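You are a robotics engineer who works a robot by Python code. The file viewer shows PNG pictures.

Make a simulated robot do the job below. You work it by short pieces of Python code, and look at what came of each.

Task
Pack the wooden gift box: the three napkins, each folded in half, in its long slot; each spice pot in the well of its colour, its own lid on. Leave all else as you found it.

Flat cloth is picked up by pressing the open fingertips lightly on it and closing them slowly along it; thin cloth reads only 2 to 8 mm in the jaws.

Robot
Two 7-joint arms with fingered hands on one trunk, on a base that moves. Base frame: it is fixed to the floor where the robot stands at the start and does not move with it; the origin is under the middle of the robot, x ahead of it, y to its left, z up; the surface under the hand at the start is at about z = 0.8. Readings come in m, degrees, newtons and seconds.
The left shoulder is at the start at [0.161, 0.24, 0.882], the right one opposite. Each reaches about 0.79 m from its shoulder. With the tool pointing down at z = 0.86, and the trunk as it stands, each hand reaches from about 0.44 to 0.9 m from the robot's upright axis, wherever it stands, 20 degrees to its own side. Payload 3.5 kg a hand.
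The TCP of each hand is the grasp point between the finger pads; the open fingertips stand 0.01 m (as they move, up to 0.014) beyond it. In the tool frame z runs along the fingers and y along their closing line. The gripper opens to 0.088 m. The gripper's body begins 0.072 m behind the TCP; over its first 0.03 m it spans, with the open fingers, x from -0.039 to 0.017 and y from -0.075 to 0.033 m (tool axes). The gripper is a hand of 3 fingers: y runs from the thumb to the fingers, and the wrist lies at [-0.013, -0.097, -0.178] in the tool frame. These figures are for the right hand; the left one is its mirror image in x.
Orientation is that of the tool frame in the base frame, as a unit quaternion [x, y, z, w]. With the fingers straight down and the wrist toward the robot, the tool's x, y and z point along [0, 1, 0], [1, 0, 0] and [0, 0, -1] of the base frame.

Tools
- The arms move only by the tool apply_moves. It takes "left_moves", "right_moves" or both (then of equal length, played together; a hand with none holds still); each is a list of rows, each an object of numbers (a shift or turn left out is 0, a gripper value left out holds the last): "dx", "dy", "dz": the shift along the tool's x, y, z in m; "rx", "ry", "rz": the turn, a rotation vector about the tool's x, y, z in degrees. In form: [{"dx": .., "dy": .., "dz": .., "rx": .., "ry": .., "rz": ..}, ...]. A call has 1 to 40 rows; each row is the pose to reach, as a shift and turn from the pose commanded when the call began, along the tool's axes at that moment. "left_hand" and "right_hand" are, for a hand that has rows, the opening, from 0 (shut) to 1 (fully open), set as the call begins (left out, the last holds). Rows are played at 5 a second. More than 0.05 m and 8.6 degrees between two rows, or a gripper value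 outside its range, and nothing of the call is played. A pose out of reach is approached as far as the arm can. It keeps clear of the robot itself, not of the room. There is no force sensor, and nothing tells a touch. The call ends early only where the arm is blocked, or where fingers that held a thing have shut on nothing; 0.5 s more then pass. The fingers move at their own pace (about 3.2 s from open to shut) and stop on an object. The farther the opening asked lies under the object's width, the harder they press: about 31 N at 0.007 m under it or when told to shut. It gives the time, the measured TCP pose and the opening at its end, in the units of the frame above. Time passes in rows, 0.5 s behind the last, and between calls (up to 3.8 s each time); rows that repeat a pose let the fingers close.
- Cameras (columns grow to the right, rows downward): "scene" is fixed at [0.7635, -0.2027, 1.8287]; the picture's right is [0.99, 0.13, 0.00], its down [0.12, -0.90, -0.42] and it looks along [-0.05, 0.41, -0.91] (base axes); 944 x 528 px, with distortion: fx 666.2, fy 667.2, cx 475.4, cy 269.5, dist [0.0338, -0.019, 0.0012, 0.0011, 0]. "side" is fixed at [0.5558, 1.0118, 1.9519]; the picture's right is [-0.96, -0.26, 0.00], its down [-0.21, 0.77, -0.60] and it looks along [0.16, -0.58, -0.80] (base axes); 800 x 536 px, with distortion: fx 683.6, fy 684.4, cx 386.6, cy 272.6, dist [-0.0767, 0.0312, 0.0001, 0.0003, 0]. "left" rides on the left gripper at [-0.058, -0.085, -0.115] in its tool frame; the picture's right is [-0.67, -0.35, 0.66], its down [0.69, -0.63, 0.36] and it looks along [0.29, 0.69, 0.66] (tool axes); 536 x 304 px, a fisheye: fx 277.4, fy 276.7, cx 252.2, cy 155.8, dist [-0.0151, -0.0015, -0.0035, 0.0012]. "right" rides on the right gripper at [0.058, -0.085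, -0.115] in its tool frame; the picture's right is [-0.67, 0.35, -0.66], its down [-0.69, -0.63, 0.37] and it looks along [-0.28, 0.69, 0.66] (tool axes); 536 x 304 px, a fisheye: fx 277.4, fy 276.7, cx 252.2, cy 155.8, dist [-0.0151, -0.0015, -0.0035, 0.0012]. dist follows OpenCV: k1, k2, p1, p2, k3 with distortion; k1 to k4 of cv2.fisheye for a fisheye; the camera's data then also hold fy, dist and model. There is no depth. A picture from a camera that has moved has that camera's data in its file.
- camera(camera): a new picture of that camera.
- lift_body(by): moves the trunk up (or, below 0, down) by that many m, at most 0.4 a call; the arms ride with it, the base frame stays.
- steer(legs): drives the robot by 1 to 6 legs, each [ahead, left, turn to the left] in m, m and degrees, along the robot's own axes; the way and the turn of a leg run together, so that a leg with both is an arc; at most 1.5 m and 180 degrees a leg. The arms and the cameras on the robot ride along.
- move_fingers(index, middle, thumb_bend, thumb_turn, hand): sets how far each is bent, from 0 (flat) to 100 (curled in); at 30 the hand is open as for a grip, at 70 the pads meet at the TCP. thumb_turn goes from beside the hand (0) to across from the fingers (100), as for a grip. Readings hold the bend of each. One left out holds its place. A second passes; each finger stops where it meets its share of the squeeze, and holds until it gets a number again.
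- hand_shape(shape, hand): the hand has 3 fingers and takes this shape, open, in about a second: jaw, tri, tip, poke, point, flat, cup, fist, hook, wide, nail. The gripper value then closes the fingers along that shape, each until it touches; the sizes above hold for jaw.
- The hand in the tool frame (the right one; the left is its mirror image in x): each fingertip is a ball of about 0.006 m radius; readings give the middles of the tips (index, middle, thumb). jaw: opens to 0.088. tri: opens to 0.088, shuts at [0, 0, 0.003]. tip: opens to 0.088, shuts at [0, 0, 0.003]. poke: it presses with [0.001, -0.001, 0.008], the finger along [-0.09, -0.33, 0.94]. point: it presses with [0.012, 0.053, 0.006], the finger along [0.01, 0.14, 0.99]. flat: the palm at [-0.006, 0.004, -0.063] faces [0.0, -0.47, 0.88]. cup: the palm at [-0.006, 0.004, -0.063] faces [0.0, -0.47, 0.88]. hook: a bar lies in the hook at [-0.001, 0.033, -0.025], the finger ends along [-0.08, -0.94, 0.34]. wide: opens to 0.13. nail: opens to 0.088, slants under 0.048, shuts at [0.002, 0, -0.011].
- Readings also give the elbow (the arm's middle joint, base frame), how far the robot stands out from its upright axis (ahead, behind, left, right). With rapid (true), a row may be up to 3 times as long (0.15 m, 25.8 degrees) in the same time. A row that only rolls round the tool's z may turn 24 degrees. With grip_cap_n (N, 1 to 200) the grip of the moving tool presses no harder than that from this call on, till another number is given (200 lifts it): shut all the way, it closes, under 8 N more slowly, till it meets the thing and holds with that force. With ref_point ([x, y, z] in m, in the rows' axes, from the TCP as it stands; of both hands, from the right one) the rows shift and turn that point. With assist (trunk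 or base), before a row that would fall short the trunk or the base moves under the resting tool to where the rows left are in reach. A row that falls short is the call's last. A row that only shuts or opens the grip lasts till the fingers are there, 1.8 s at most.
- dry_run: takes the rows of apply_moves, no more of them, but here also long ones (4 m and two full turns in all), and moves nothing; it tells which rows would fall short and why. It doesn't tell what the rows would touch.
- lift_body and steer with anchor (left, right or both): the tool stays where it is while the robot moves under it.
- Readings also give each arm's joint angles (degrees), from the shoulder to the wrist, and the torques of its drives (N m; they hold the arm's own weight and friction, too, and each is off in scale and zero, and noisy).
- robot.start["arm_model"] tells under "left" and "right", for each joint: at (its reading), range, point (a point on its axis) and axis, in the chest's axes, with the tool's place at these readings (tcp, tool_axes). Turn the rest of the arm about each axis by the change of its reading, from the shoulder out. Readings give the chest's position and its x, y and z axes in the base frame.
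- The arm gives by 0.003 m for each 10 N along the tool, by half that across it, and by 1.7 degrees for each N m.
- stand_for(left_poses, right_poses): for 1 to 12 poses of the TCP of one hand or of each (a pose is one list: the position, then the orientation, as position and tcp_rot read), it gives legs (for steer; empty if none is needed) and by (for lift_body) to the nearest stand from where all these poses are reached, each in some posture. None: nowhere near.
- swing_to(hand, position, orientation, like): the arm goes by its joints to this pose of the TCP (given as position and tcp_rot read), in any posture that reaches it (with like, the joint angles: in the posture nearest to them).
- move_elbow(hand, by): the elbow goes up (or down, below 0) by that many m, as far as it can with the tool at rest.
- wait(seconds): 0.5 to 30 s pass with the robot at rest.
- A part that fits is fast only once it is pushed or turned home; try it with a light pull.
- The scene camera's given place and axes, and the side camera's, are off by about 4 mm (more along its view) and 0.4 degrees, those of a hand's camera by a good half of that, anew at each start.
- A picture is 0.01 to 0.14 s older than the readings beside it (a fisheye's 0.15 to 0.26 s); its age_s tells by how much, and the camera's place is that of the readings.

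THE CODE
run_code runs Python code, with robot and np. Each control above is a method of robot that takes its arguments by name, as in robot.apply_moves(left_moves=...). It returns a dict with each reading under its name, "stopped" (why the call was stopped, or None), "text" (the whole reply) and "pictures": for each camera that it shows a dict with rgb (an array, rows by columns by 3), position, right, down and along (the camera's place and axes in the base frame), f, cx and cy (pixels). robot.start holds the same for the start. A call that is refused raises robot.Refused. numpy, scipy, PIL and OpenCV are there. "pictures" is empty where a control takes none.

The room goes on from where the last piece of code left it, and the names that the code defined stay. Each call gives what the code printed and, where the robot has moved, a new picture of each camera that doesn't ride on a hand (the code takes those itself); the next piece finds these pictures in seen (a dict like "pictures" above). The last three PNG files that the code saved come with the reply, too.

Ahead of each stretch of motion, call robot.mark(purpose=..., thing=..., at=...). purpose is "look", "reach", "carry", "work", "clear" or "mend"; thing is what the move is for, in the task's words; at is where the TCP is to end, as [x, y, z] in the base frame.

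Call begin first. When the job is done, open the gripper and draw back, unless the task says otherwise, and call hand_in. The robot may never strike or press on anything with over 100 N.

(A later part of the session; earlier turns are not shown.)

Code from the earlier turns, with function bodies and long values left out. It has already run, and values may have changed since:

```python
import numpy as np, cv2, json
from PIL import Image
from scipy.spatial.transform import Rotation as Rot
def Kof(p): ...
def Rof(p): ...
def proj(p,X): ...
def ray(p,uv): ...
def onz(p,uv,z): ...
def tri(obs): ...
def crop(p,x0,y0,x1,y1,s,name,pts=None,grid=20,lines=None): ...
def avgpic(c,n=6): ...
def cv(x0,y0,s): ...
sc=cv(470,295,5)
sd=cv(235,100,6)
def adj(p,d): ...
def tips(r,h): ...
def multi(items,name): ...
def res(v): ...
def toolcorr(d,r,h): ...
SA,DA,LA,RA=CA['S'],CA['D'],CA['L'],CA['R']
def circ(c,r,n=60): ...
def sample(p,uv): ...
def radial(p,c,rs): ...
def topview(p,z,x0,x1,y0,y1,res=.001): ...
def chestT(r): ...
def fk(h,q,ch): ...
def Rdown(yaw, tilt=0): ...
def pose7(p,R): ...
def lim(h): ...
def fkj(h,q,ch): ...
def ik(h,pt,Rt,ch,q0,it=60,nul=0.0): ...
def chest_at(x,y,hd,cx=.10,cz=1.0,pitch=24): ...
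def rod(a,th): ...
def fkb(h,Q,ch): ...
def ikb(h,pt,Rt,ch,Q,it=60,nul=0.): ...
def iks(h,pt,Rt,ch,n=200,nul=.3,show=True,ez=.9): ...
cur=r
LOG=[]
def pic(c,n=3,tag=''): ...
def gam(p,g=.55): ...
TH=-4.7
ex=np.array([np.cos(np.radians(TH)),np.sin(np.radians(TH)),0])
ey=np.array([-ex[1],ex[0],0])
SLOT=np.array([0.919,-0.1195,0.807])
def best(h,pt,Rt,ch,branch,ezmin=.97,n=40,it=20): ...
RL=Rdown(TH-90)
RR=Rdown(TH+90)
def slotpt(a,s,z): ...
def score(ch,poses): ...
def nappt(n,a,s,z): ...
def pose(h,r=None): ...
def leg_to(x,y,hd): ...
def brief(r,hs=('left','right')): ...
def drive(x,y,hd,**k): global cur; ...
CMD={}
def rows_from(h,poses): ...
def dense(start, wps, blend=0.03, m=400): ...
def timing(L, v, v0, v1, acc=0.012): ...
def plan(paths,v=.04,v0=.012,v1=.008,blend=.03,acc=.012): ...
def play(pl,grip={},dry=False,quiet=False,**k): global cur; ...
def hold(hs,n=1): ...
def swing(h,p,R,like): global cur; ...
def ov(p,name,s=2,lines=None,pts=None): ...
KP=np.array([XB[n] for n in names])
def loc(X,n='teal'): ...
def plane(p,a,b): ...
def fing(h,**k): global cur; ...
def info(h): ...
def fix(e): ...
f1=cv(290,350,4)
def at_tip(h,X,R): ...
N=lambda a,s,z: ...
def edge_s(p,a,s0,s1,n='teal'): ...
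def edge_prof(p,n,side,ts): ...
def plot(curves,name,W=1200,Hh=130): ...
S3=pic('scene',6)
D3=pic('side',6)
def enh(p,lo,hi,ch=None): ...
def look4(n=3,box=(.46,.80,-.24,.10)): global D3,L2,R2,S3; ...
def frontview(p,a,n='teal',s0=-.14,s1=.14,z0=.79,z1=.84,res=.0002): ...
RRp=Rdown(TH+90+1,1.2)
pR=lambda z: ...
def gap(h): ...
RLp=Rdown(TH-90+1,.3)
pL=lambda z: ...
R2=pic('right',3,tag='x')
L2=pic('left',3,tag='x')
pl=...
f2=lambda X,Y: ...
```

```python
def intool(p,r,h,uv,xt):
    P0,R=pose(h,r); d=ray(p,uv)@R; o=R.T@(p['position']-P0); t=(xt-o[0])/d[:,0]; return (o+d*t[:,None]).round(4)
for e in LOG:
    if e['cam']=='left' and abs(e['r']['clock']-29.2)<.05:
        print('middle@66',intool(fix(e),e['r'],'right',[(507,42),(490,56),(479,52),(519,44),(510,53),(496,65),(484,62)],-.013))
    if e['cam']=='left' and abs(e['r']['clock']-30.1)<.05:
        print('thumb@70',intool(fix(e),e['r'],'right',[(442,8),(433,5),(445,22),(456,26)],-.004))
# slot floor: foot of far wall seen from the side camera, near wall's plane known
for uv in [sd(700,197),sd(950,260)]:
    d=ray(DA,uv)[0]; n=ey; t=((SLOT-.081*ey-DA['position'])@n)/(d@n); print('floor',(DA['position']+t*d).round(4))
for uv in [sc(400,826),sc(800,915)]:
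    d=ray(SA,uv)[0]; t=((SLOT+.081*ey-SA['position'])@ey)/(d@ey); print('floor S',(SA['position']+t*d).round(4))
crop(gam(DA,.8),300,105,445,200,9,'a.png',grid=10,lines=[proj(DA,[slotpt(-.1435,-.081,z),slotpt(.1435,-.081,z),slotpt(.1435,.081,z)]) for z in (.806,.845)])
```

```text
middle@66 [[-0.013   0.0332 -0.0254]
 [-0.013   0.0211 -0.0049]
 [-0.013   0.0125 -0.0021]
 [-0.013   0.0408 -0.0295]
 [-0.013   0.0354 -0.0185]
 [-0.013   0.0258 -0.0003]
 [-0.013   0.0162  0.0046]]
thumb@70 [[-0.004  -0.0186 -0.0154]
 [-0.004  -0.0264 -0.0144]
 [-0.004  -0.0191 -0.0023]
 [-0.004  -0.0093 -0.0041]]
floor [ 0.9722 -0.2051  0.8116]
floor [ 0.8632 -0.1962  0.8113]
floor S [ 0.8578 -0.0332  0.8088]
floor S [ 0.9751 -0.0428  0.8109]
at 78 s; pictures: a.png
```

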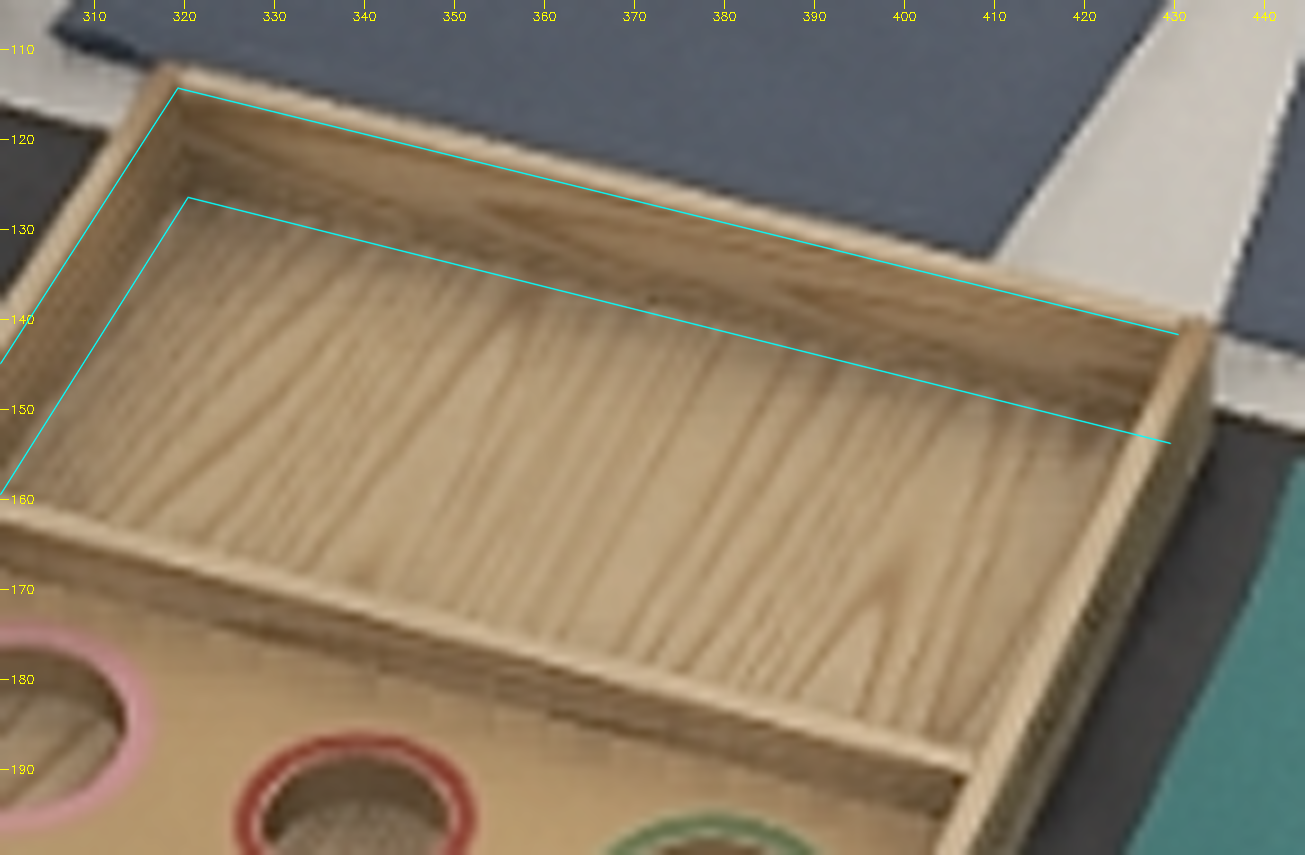

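```python
STAND_SLOT=(.305,-.05,-20)
def predrive(X,stand):
    # where a hand must be now so that it is at X after driving to stand
    x0,y0,h0=cur['robot x, y, heading']; Z=Rot.from_euler('z',h0-stand[2],degrees=True).as_matrix()
    return np.array([x0,y0,0])+Z@(np.asarray(X)-[stand[0],stand[1],0])
aL,aR=.076,-.081
robot.mark(purpose='carry',thing='teal napkin',at=[float(v) for v in slotpt(0,-.043,.828)])
tL=predrive(slotpt(aL,.112,.985),STAND_SLOT); tR=predrive(slotpt(aR,.115,.985),STAND_SLOT)
pl=plan({'left':[(pose('left')[0]*[1,1,0]+[.01,.01,.982],RL),(tL,RL)],'right':[(pose('right')[0]*[1,1,0]+[.01,.01,.982],RR),(tR,RR)]},v=.025,v0=.008,v1=.008,acc=.005)
r=play(pl,dry=True)
if 'every row' in r['text']:
    play(pl); print(gap('left'),gap('right'))
    drive(*STAND_SLOT); print(gap('left'),gap('right'))
    L2=pic('left',3,tag='slot');R2=pic('right',3,tag='slot'); ov(gam(L2,.7),'a.png',pts=proj(L2,KP)); ov(gam(R2,.7),'b.png',pts=proj(R2,KP))
```

```text
11 rows; every row is in reach
left fingertips at the last pose, as now bent (base frame): [[0.789, 0.02, 0.982], [0.803, 0.019, 0.982], [0.794, 0.032, 0.985]]
right fingertips at the last pose, as now bent (base frame): [[0.633, 0.047, 0.987], [0.648, 0.048, 0.985], [0.637, 0.035, 0.982]]
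t 80.9 stopped None base [0.0958, -0.0003, -20.6] chest [0.1625, -0.0207, 1.0272]
  left [0.795  0.0284 0.9849] yaw -94.6 z [-0.004  0.002 -1.   ] open 0.0 bend [66.0, 66.0, 73.0, 100.0] q [94.1, 63.5, -43.0, 62.3, 145.6, -110.8, -13.5] elb [0.586, 0.266, 1.057]
  right [0.6388 0.0464 0.9857] yaw 85.5 z [ 0.004  0.002 -1.   ] open 0.0 bend [73.0, 72.0, 70.0, 100.0] q [132.8, 10.7, -86.6, 49.3, -58.6, 75.3, 113.0] elb [0.4181, -0.236, 1.145]
[12.3 15.9] [12.7 16.2]
t 83.1 stopped None base [0.311, -0.0498, -19.9] chest [0.3722, -0.0693, 1.0271]
  left [ 1.0047 -0.0135  0.9839] yaw -94.1 z [-0.006  0.002 -1.   ] open 0.0 bend [66.0, 66.0, 73.0, 100.0] q [94.2, 63.4, -43.0, 62.0, 145.6, -111.0, -13.6] elb [0.792, 0.221, 1.057]
  right [0.8479 0.0026 0.9846] yaw 86.0 z [ 0.002  0.002 -1.   ] open 0.0 bend [73.0, 72.0, 70.0, 100.0] q [132.7, 10.6, -86.6, 49.2, -58.6, 75.3, 112.9] elb [0.629, -0.282, 1.145]
[12.3 15.9] [12.7 16.2]
at 83 s; pictures: scene, side, a.png, b.png
```

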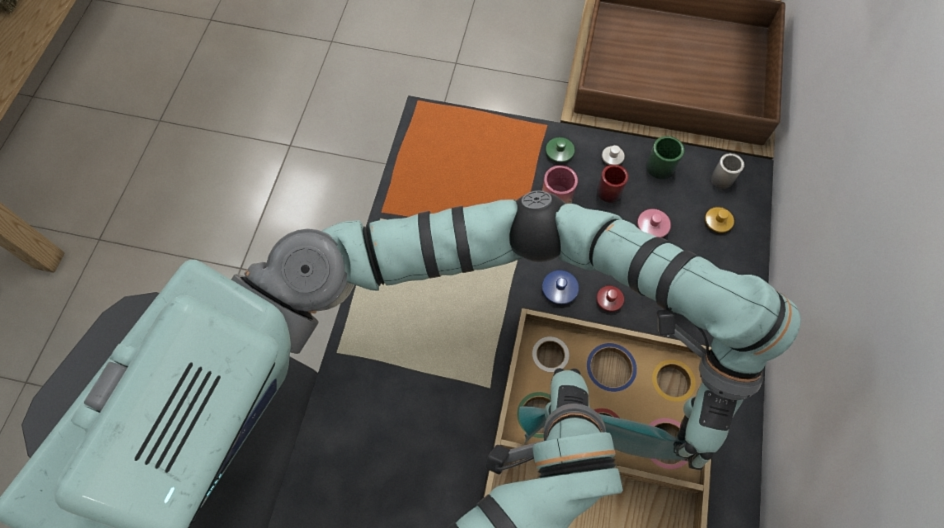

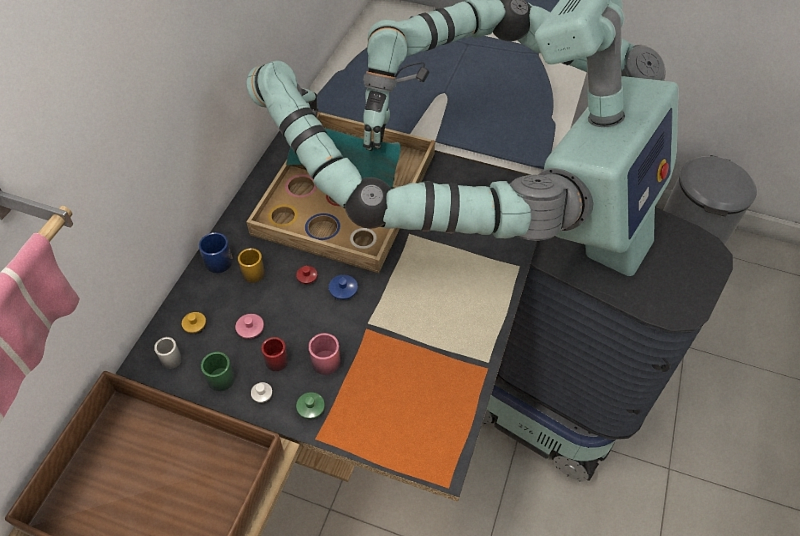

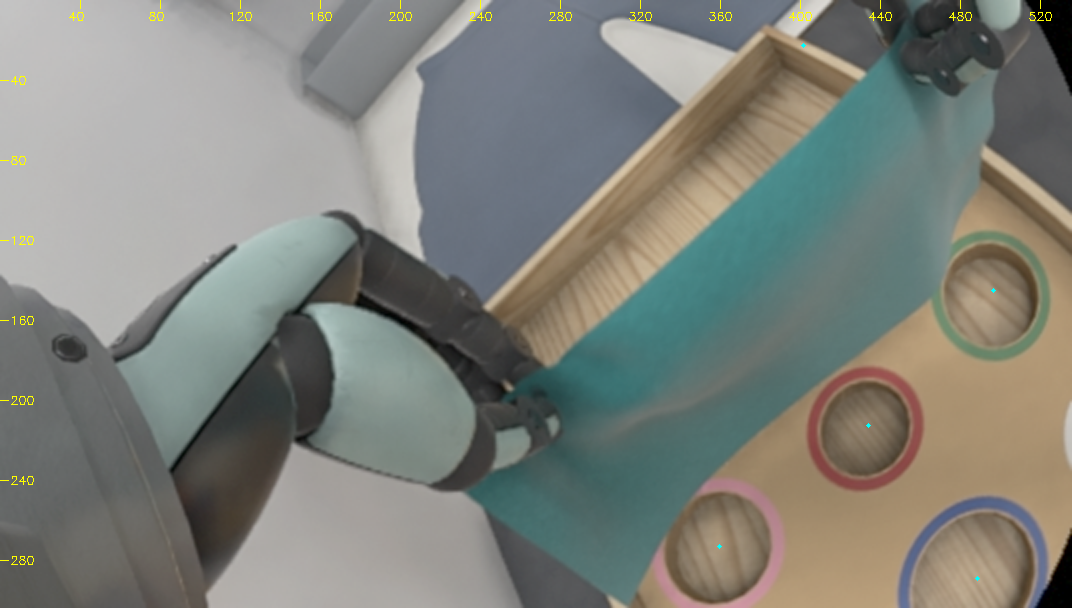

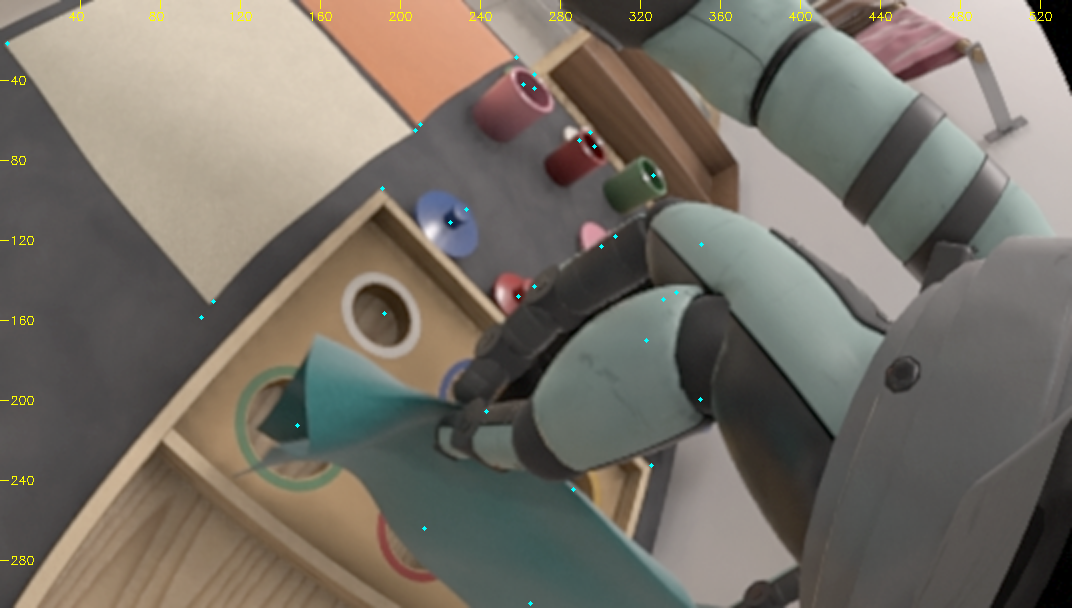

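```python
def laypath(a,yaw,tilt_end,zf=.828,sf=-.043):
    W=[(.095,.948),(.05,.912),(.0,.872),(-.028,.847+(zf-.828)*.6),(sf,zf)]
    return [(slotpt(a,s,z),Rdown(yaw,tilt_end*k/4)) for k,(s,z) in enumerate(W)]
CMD.clear()
pl=plan({'left':laypath(aL,TH-90,12),'right':laypath(aR,TH+90,0)},v=.014,v0=.008,v1=.005,acc=.004,blend=.02)
r=play(pl,dry=True)
def sloc(X):
    d=np.atleast_2d(X)-SLOT*[1,1,0]; return np.c_[d@ex,d@ey,d[:,2]].round(4)
def lookslot(n=3):
    global L2,R2,S3,D3
    L2=pic('left',n,tag='slot');R2=pic('right',n,tag='slot');S3=pic('scene',n);D3=pic('side',n)
    ov(gam(L2,.7),'a.png'); ov(gam(R2,.7),'b.png')
    multi([(gam(S3,.8),470,400,730,528,3),(gam(D3,.8),280,100,450,210,5)],'c.png')
if 'every row' in r['text']:
    play(pl); print(gap('left'),gap('right')); lookslot()
```

```text
19 rows; every row is in reach
left fingertips at the last pose, as now bent (base frame): [[0.984, -0.178, 0.827], [0.998, -0.179, 0.827], [0.989, -0.166, 0.828]]
right fingertips at the last pose, as now bent (base frame): [[0.828, -0.155, 0.83], [0.843, -0.154, 0.828], [0.833, -0.167, 0.825]]
t 89.2 stopped None base [0.3108, -0.0498, -19.9] chest [0.3707, -0.0701, 1.0272]
  left [ 0.9902 -0.1689  0.8292] yaw -94.8 z [-0.012 -0.206 -0.978] open 0.0 bend [66.0, 66.0, 73.0, 100.0] q [79.2, 42.7, -38.8, 61.7, 123.3, -80.2, -29.4] elb [0.795, 0.151, 0.948]
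  right [ 0.8335 -0.1564  0.8287] yaw 85.6 z [ 0.004  0.002 -1.   ] open 0.0 bend [73.0, 72.0, 70.0, 100.0] q [112.9, 34.2, -92.6, 78.7, -62.4, 57.4, 110.2] elb [0.619, -0.433, 1.077]
[12.3 15.9] [12.7 16.2]
at 89 s; pictures: scene, side, a.png, b.png, c.png
```

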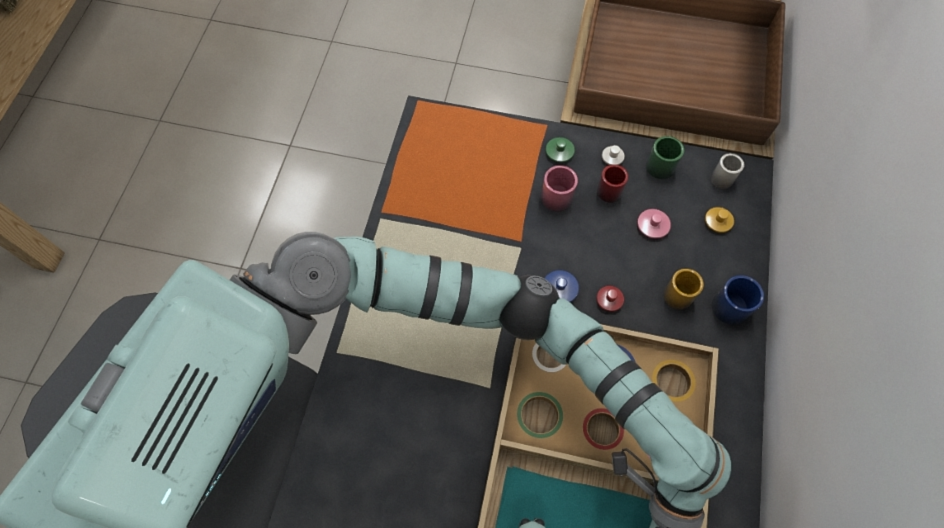

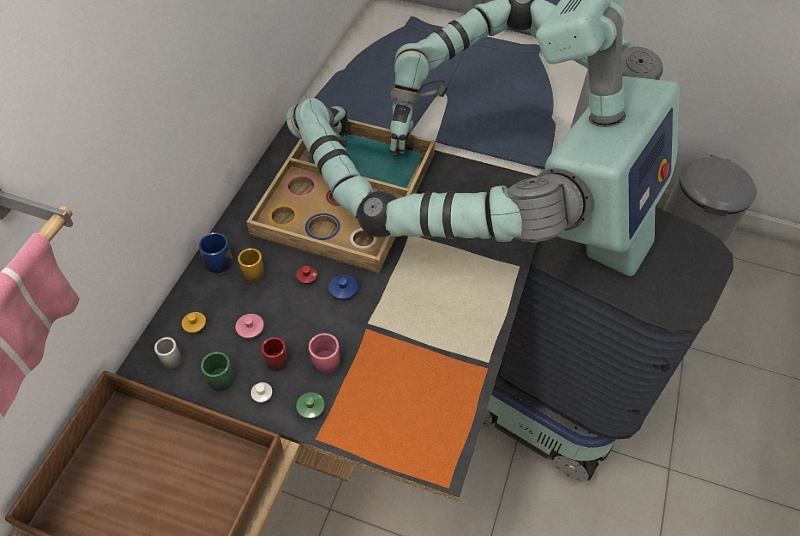

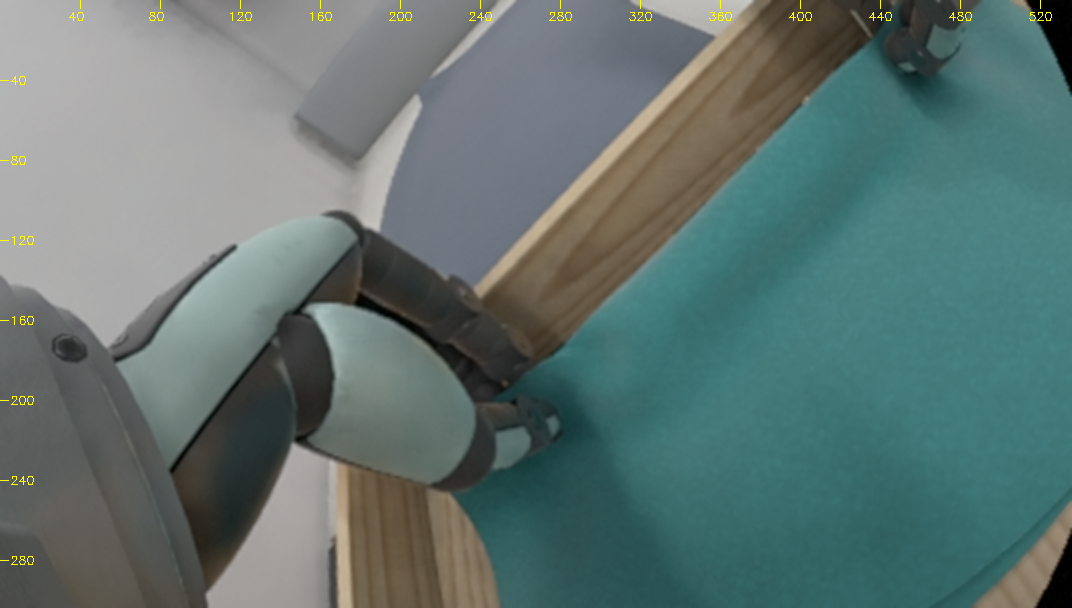

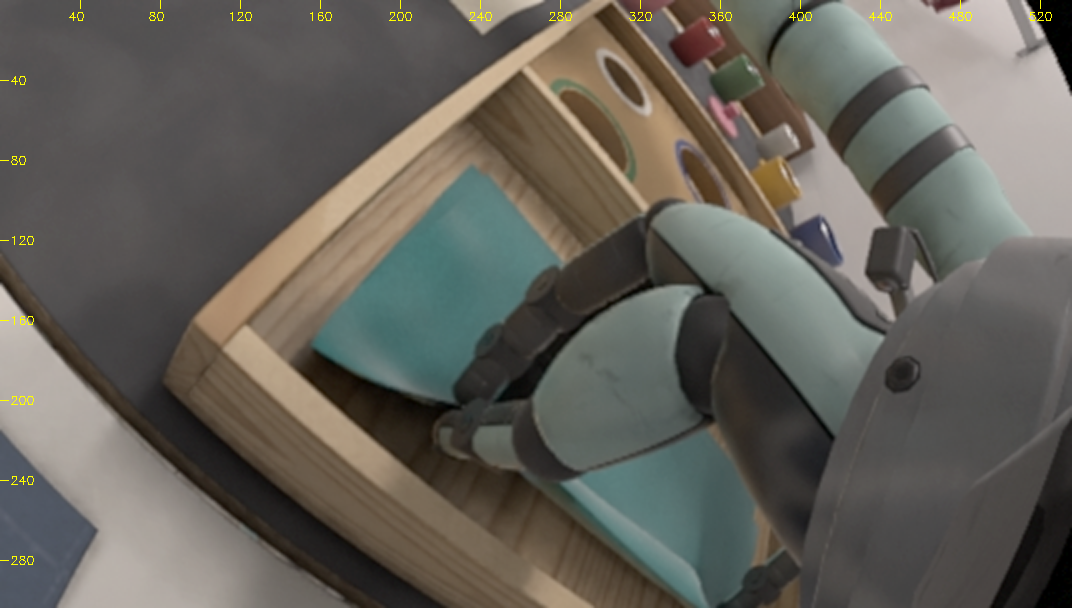

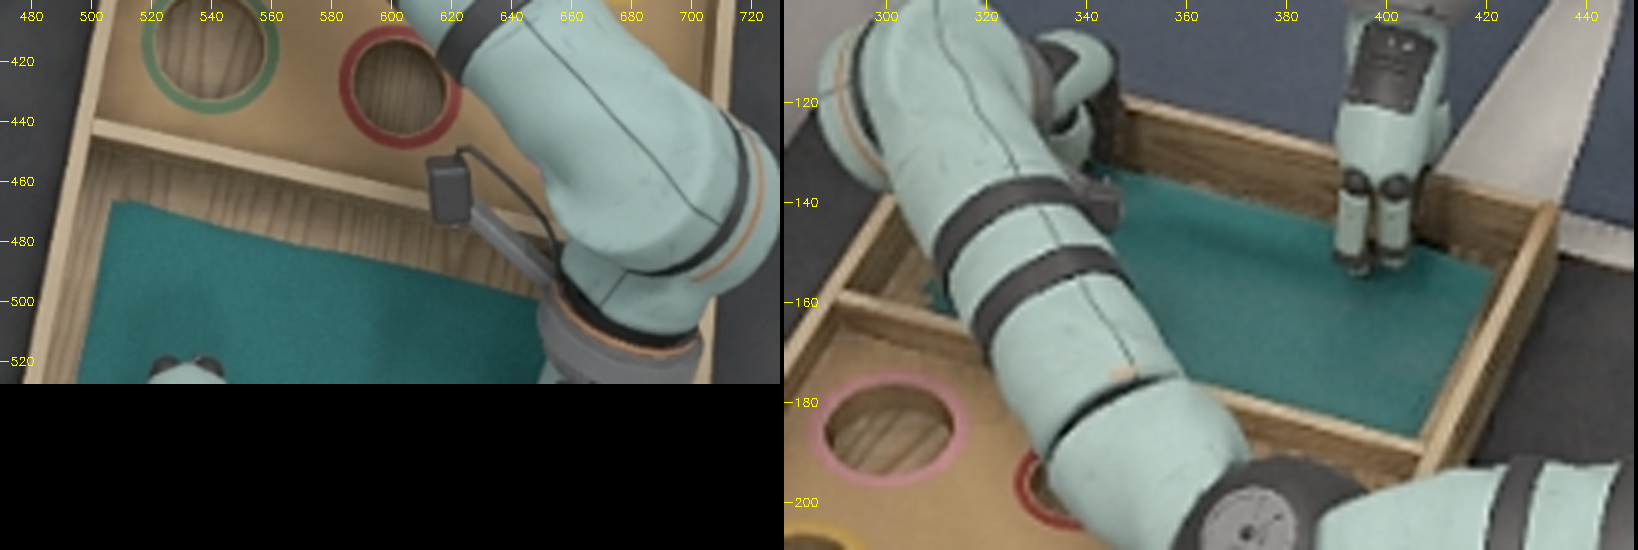

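```python
robot.mark(purpose='clear',thing='teal napkin',at=[float(v) for v in slotpt(0,-.01,.94)])
def release(aL,aR,zf=.828,sf=-.043,g=.3):
    h0=hold(['left','right'],3)
    pl=plan({'left':[(slotpt(aL,sf,zf+.035),Rdown(TH-90,9)),(slotpt(aL,sf+.03,.94),RL)],'right':[(slotpt(aR,sf,zf+.035),RR),(slotpt(aR,sf+.03,.94),RR)]},v=.025,v0=.003,v1=.01,acc=.005)
    play({h:h0[h]+pl[h] for h in pl},grip={'left':g,'right':g})
release(aL,aR); lookslot()
Image.fromarray(np.hstack([topview(gam(p,.7),.811,.75,1.09,-.24,0.0,.0006) for p in (S3,D3,L2,R2)])).save('c.png')
```

```text
t 92.6 stopped None base [0.3108, -0.0498, -19.9] chest [0.3706, -0.0699, 1.0272]
  left [ 0.9919 -0.1382  0.9408] yaw -94.4 z [-0.    -0.002 -1.   ] open 0.0277 bend [58.0, 58.0, 57.0, 100.0] q [95.2, 47.7, -44.1, 59.7, 130.8, -99.9, -11.9] elb [0.806, 0.144, 1.031]
  right [ 0.8353 -0.1254  0.9406] yaw 85.6 z [ 0.004  0.002 -1.   ] open 0.0251 bend [58.0, 58.0, 59.0, 100.0] q [124.2, 33.0, -88.9, 74.4, -60.0, 68.0, 112.3] elb [0.615, -0.407, 1.136]
at 93 s; pictures: scene, side, a.png, b.png, c.png
```

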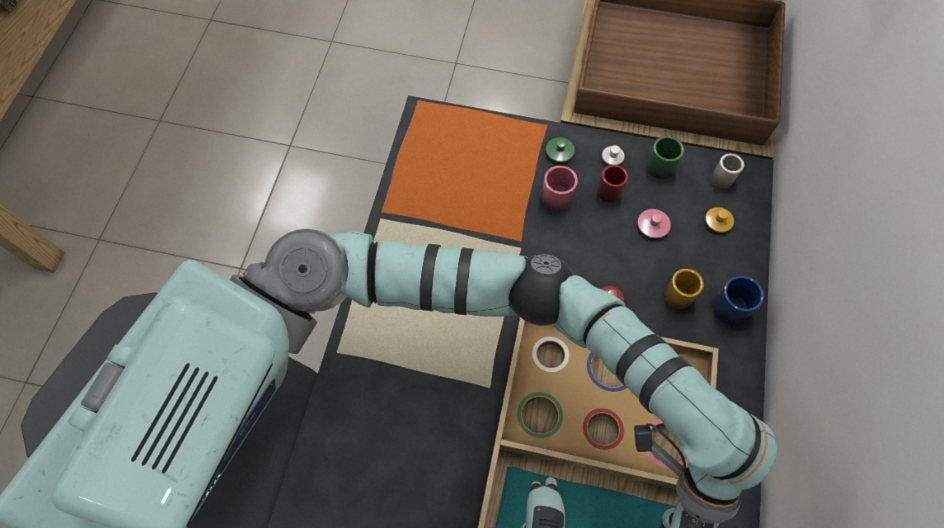

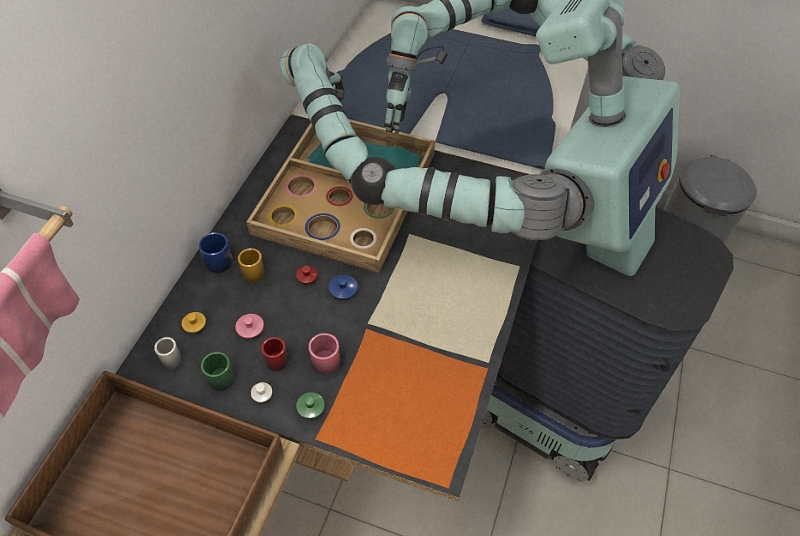

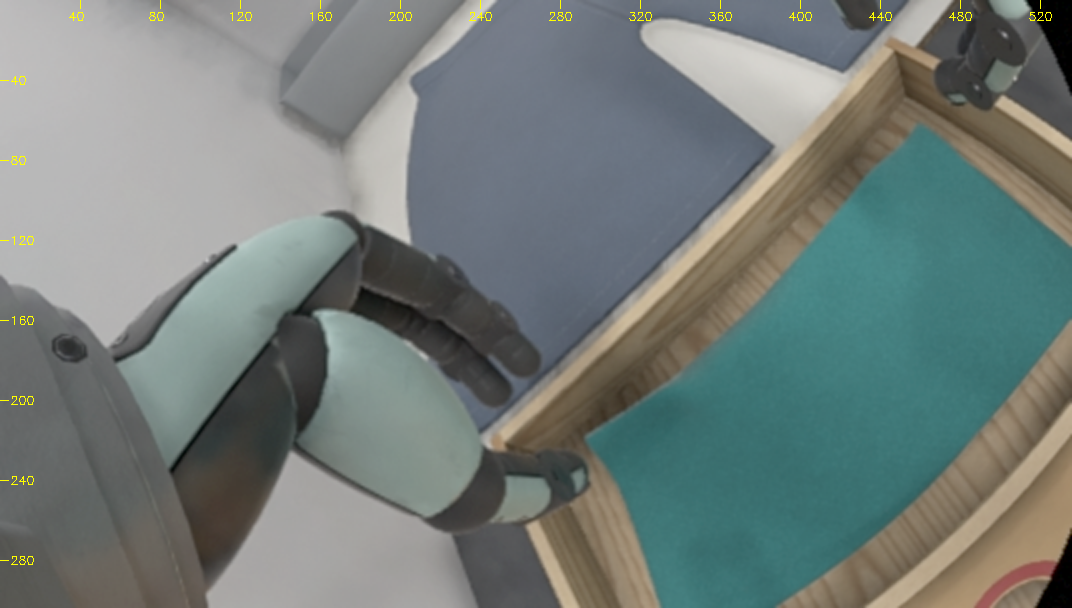

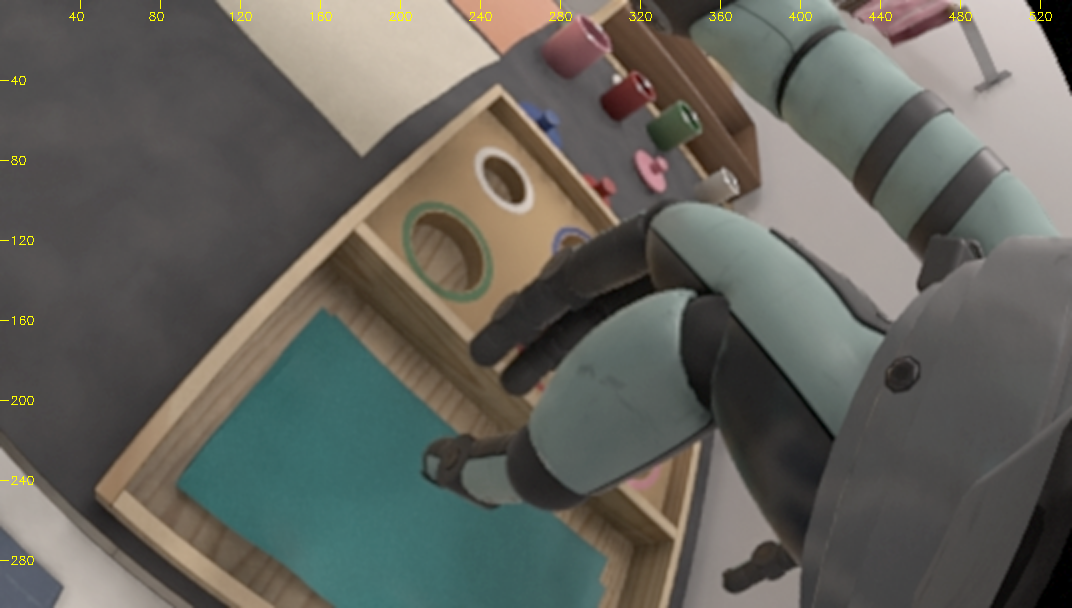

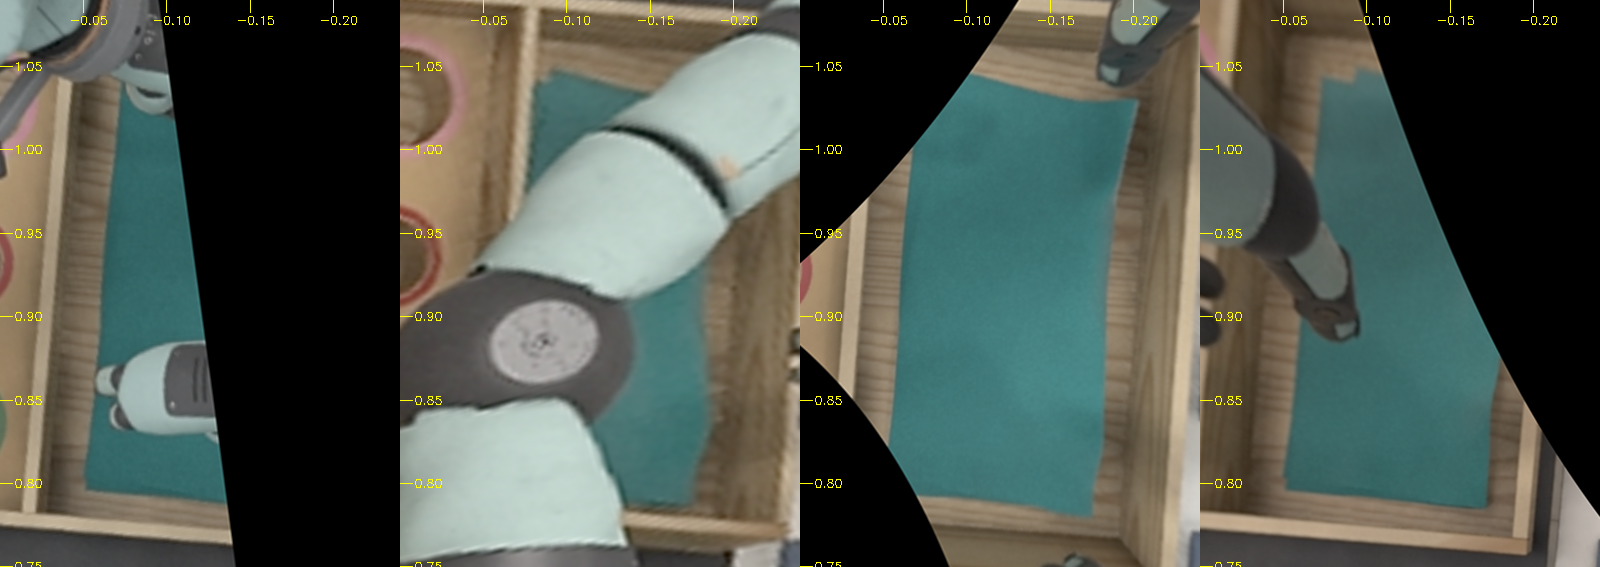

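```python
robot.mark(purpose='work',thing='teal napkin',at=[float(v) for v in slotpt(.1,.025,.818)])
CMD.clear()
tT=np.array(cur['left_fingertips'][2]); print(tT,cur['left_joint torques'])
Rt=Rdown(TH-90,8)
th=lambda a,s,z:(slotpt(a,s,z)-Rt@tT,Rt)
pl=plan({'left':[th(.10,.018,.85),th(.10,.018,.8225)]},v=.03,v0=.01,v1=.004,acc=.008,blend=.02)
r=play(pl,dry=True)
play(pl,quiet=True); print(sloc(tips(cur,'left')),cur['left_joint torques'])
play({'left':[th(.10,.018,.819),th(.10,.018,.816)]},quiet=True); print(sloc(tips(cur,'left')),cur['left_joint torques'])
L2=pic('left',3,tag='slot');R2=pic('right',3,tag='slot'); ov(gam(L2,.7),'a.png'); crop(gam(R2,.7),220,200,400,304,6,'b.png')
```

```text
[-0.0001 -0.02    0.0016] [16.25, 5.09, 4.68, 1.44, 0.41, 0.25, 0.0]
8 rows; every row is in reach
left fingertips at the last pose, as now bent (base frame): [[1.013, -0.148, 0.827], [1.027, -0.149, 0.827], [1.021, -0.11, 0.823]]
[[ 0.0965 -0.0204  0.8274]
 [ 0.11   -0.0207  0.8273]
 [ 0.1011  0.0184  0.8236]] [15.39, 6.01, 4.31, 2.38, 0.59, 0.25, 0.01]
[[ 0.0964 -0.0205  0.821 ]
 [ 0.1099 -0.0207  0.8209]
 [ 0.101   0.0184  0.8172]] [15.5, 5.55, 4.09, 2.44, 0.45, 0.24, -0.01]
at 96 s; pictures: scene, side, a.png, b.png
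```

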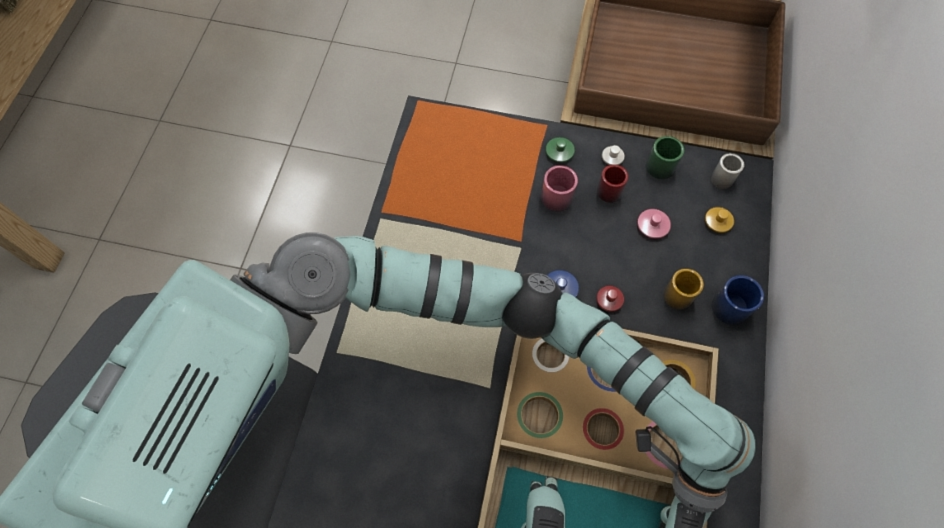

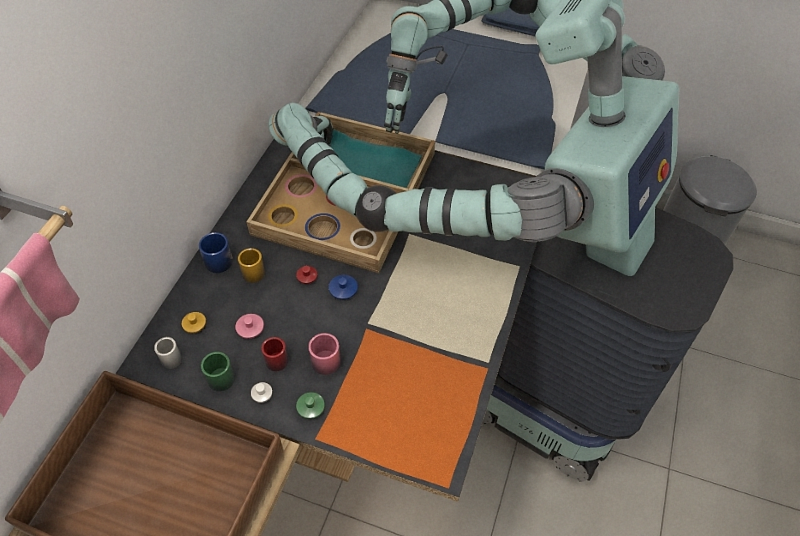

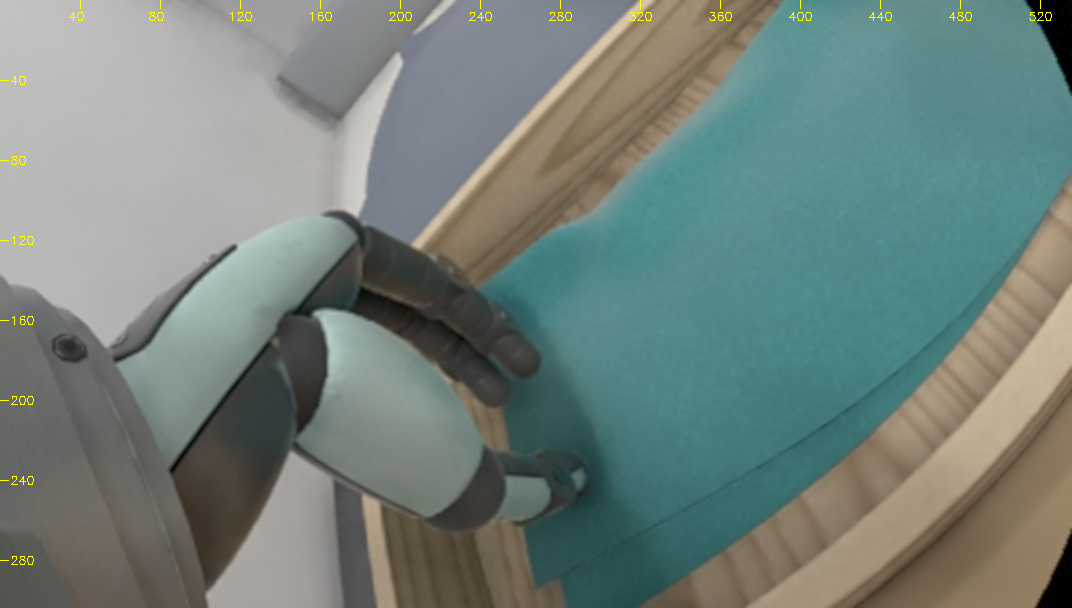

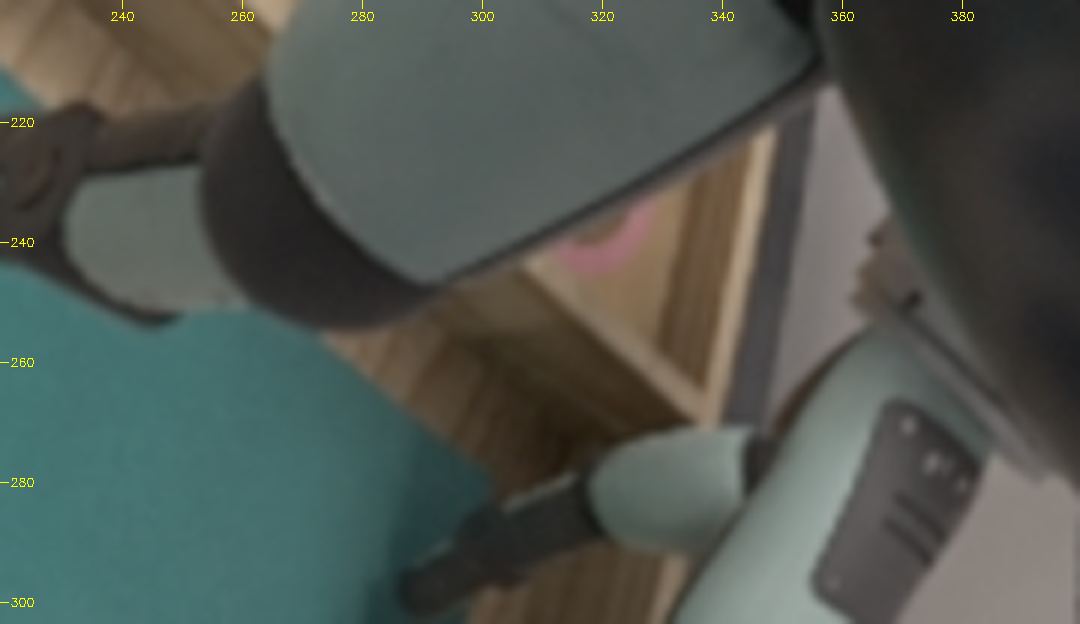

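```python
play({'left':[th(.10,.018,.8132)]},quiet=True); print(sloc(tips(cur,'left')),cur['left_joint torques'])
z=.8132
if cur['left_joint torques'][0]>14.6:
    z=.812; play({'left':[th(.10,.018,z)]},quiet=True); print(sloc(tips(cur,'left')),cur['left_joint torques'])
play(plan({'left':[th(.099,.036,z)]},v=.004,v0=.003,v1=.003),quiet=True); print(sloc(tips(cur,'left')),cur['left_joint torques'])
L2=pic('left',3,tag='slot'); ov(gam(L2,.7),'a.png')
Image.fromarray(topview(gam(L2,.7),.810,.90,1.09,-.22,-0.03,.0003)).save('c.png')
```

```text
[[ 0.096  -0.0203  0.8205]
 [ 0.1095 -0.0206  0.8204]
 [ 0.1006  0.0185  0.8167]] [12.9, 4.22, 2.81, 1.71, 0.18, 0.09, -0.07]
[[ 0.0947 -0.004   0.8207]
 [ 0.1082 -0.0043  0.8206]
 [ 0.0996  0.0335  0.8154]] [10.97, 5.98, 1.95, 1.25, -0.32, -0.46, -0.02]
at 98 s; pictures: scene, side, a.png, c.png
```

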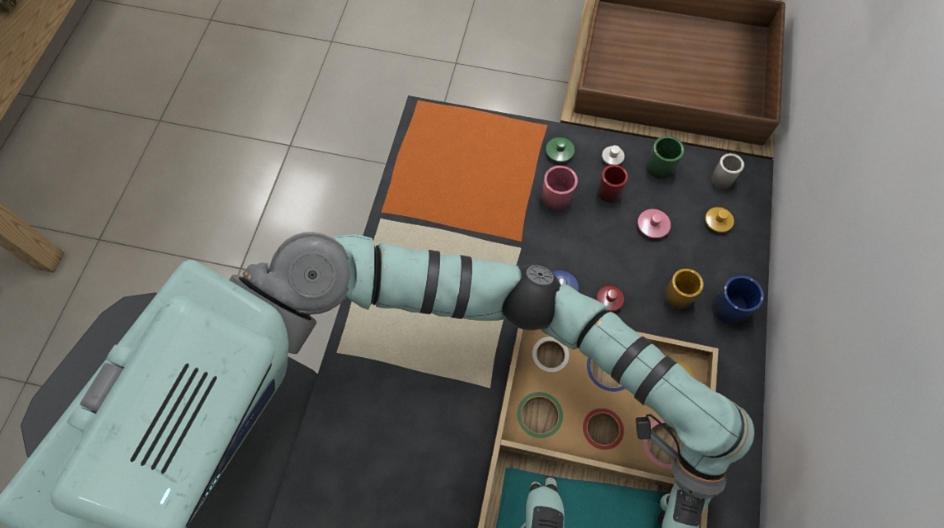

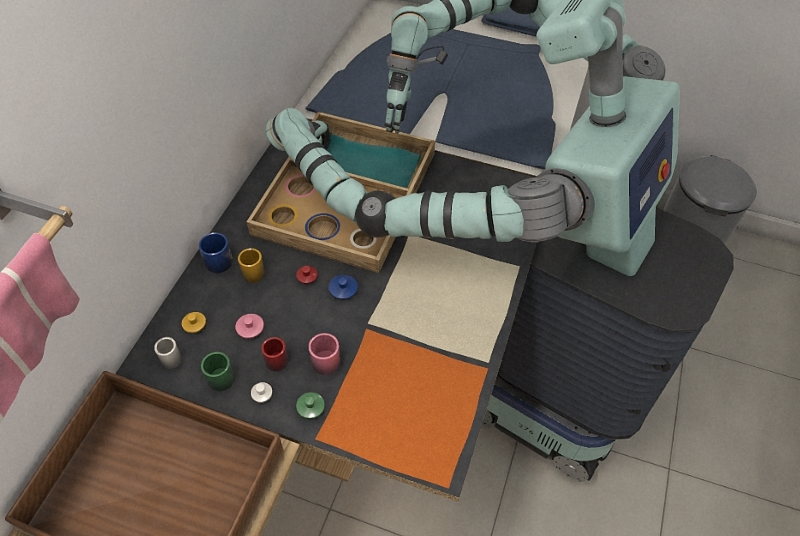

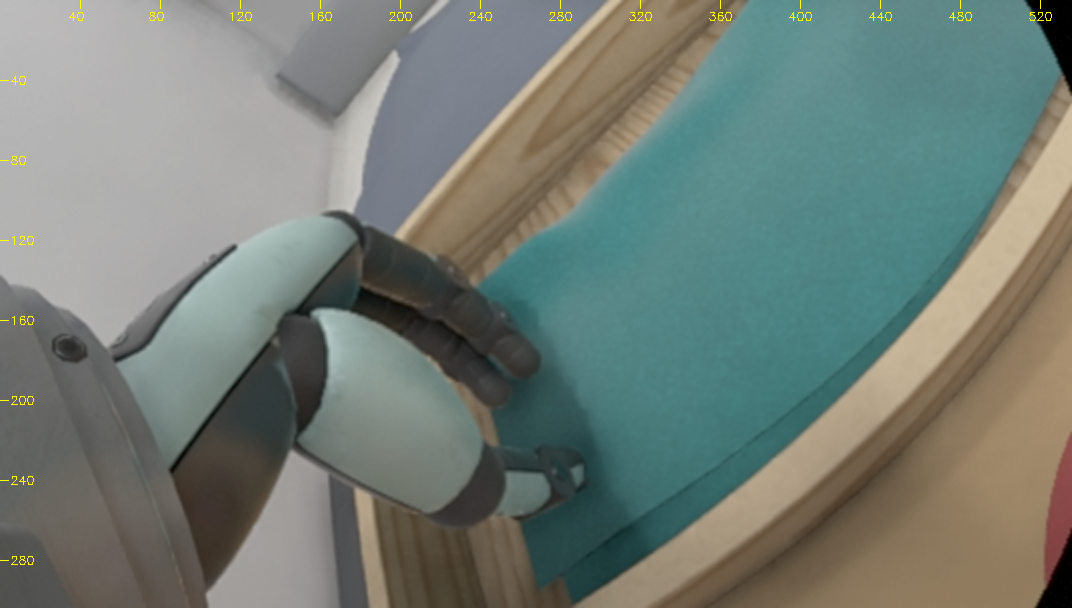

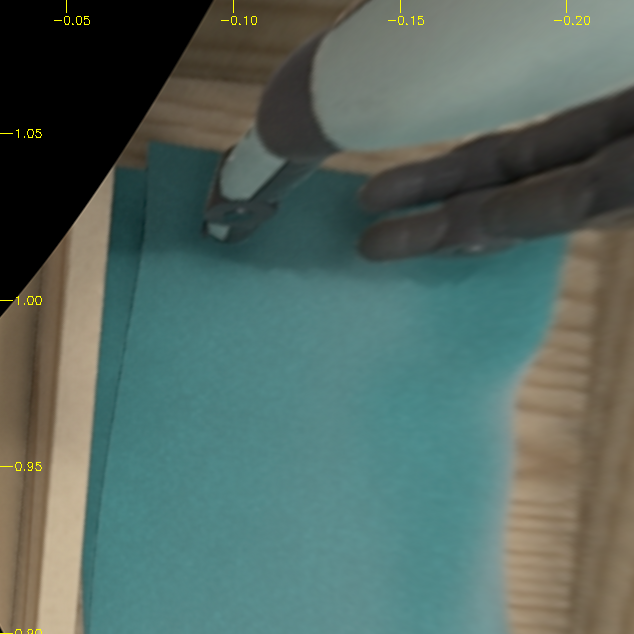

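```python
robot.mark(purpose='clear',thing='teal napkin',at=[float(v) for v in slotpt(.085,-.013,.94)])
play(plan({'left':[th(.099,.033,.85),(slotpt(.087,-.013,.94),RL)]},v=.03,v0=.005,v1=.012,acc=.008),grip={'left':.72},quiet=True)
lookslot()
Image.fromarray(np.hstack([topview(gam(p,.7),.811,.75,1.09,-.24,0.0,.0006) for p in (S3,D3,L2,R2)])).save('c.png')
```

```text
at 100 s; pictures: scene, side, a.png, b.png, c.png
```

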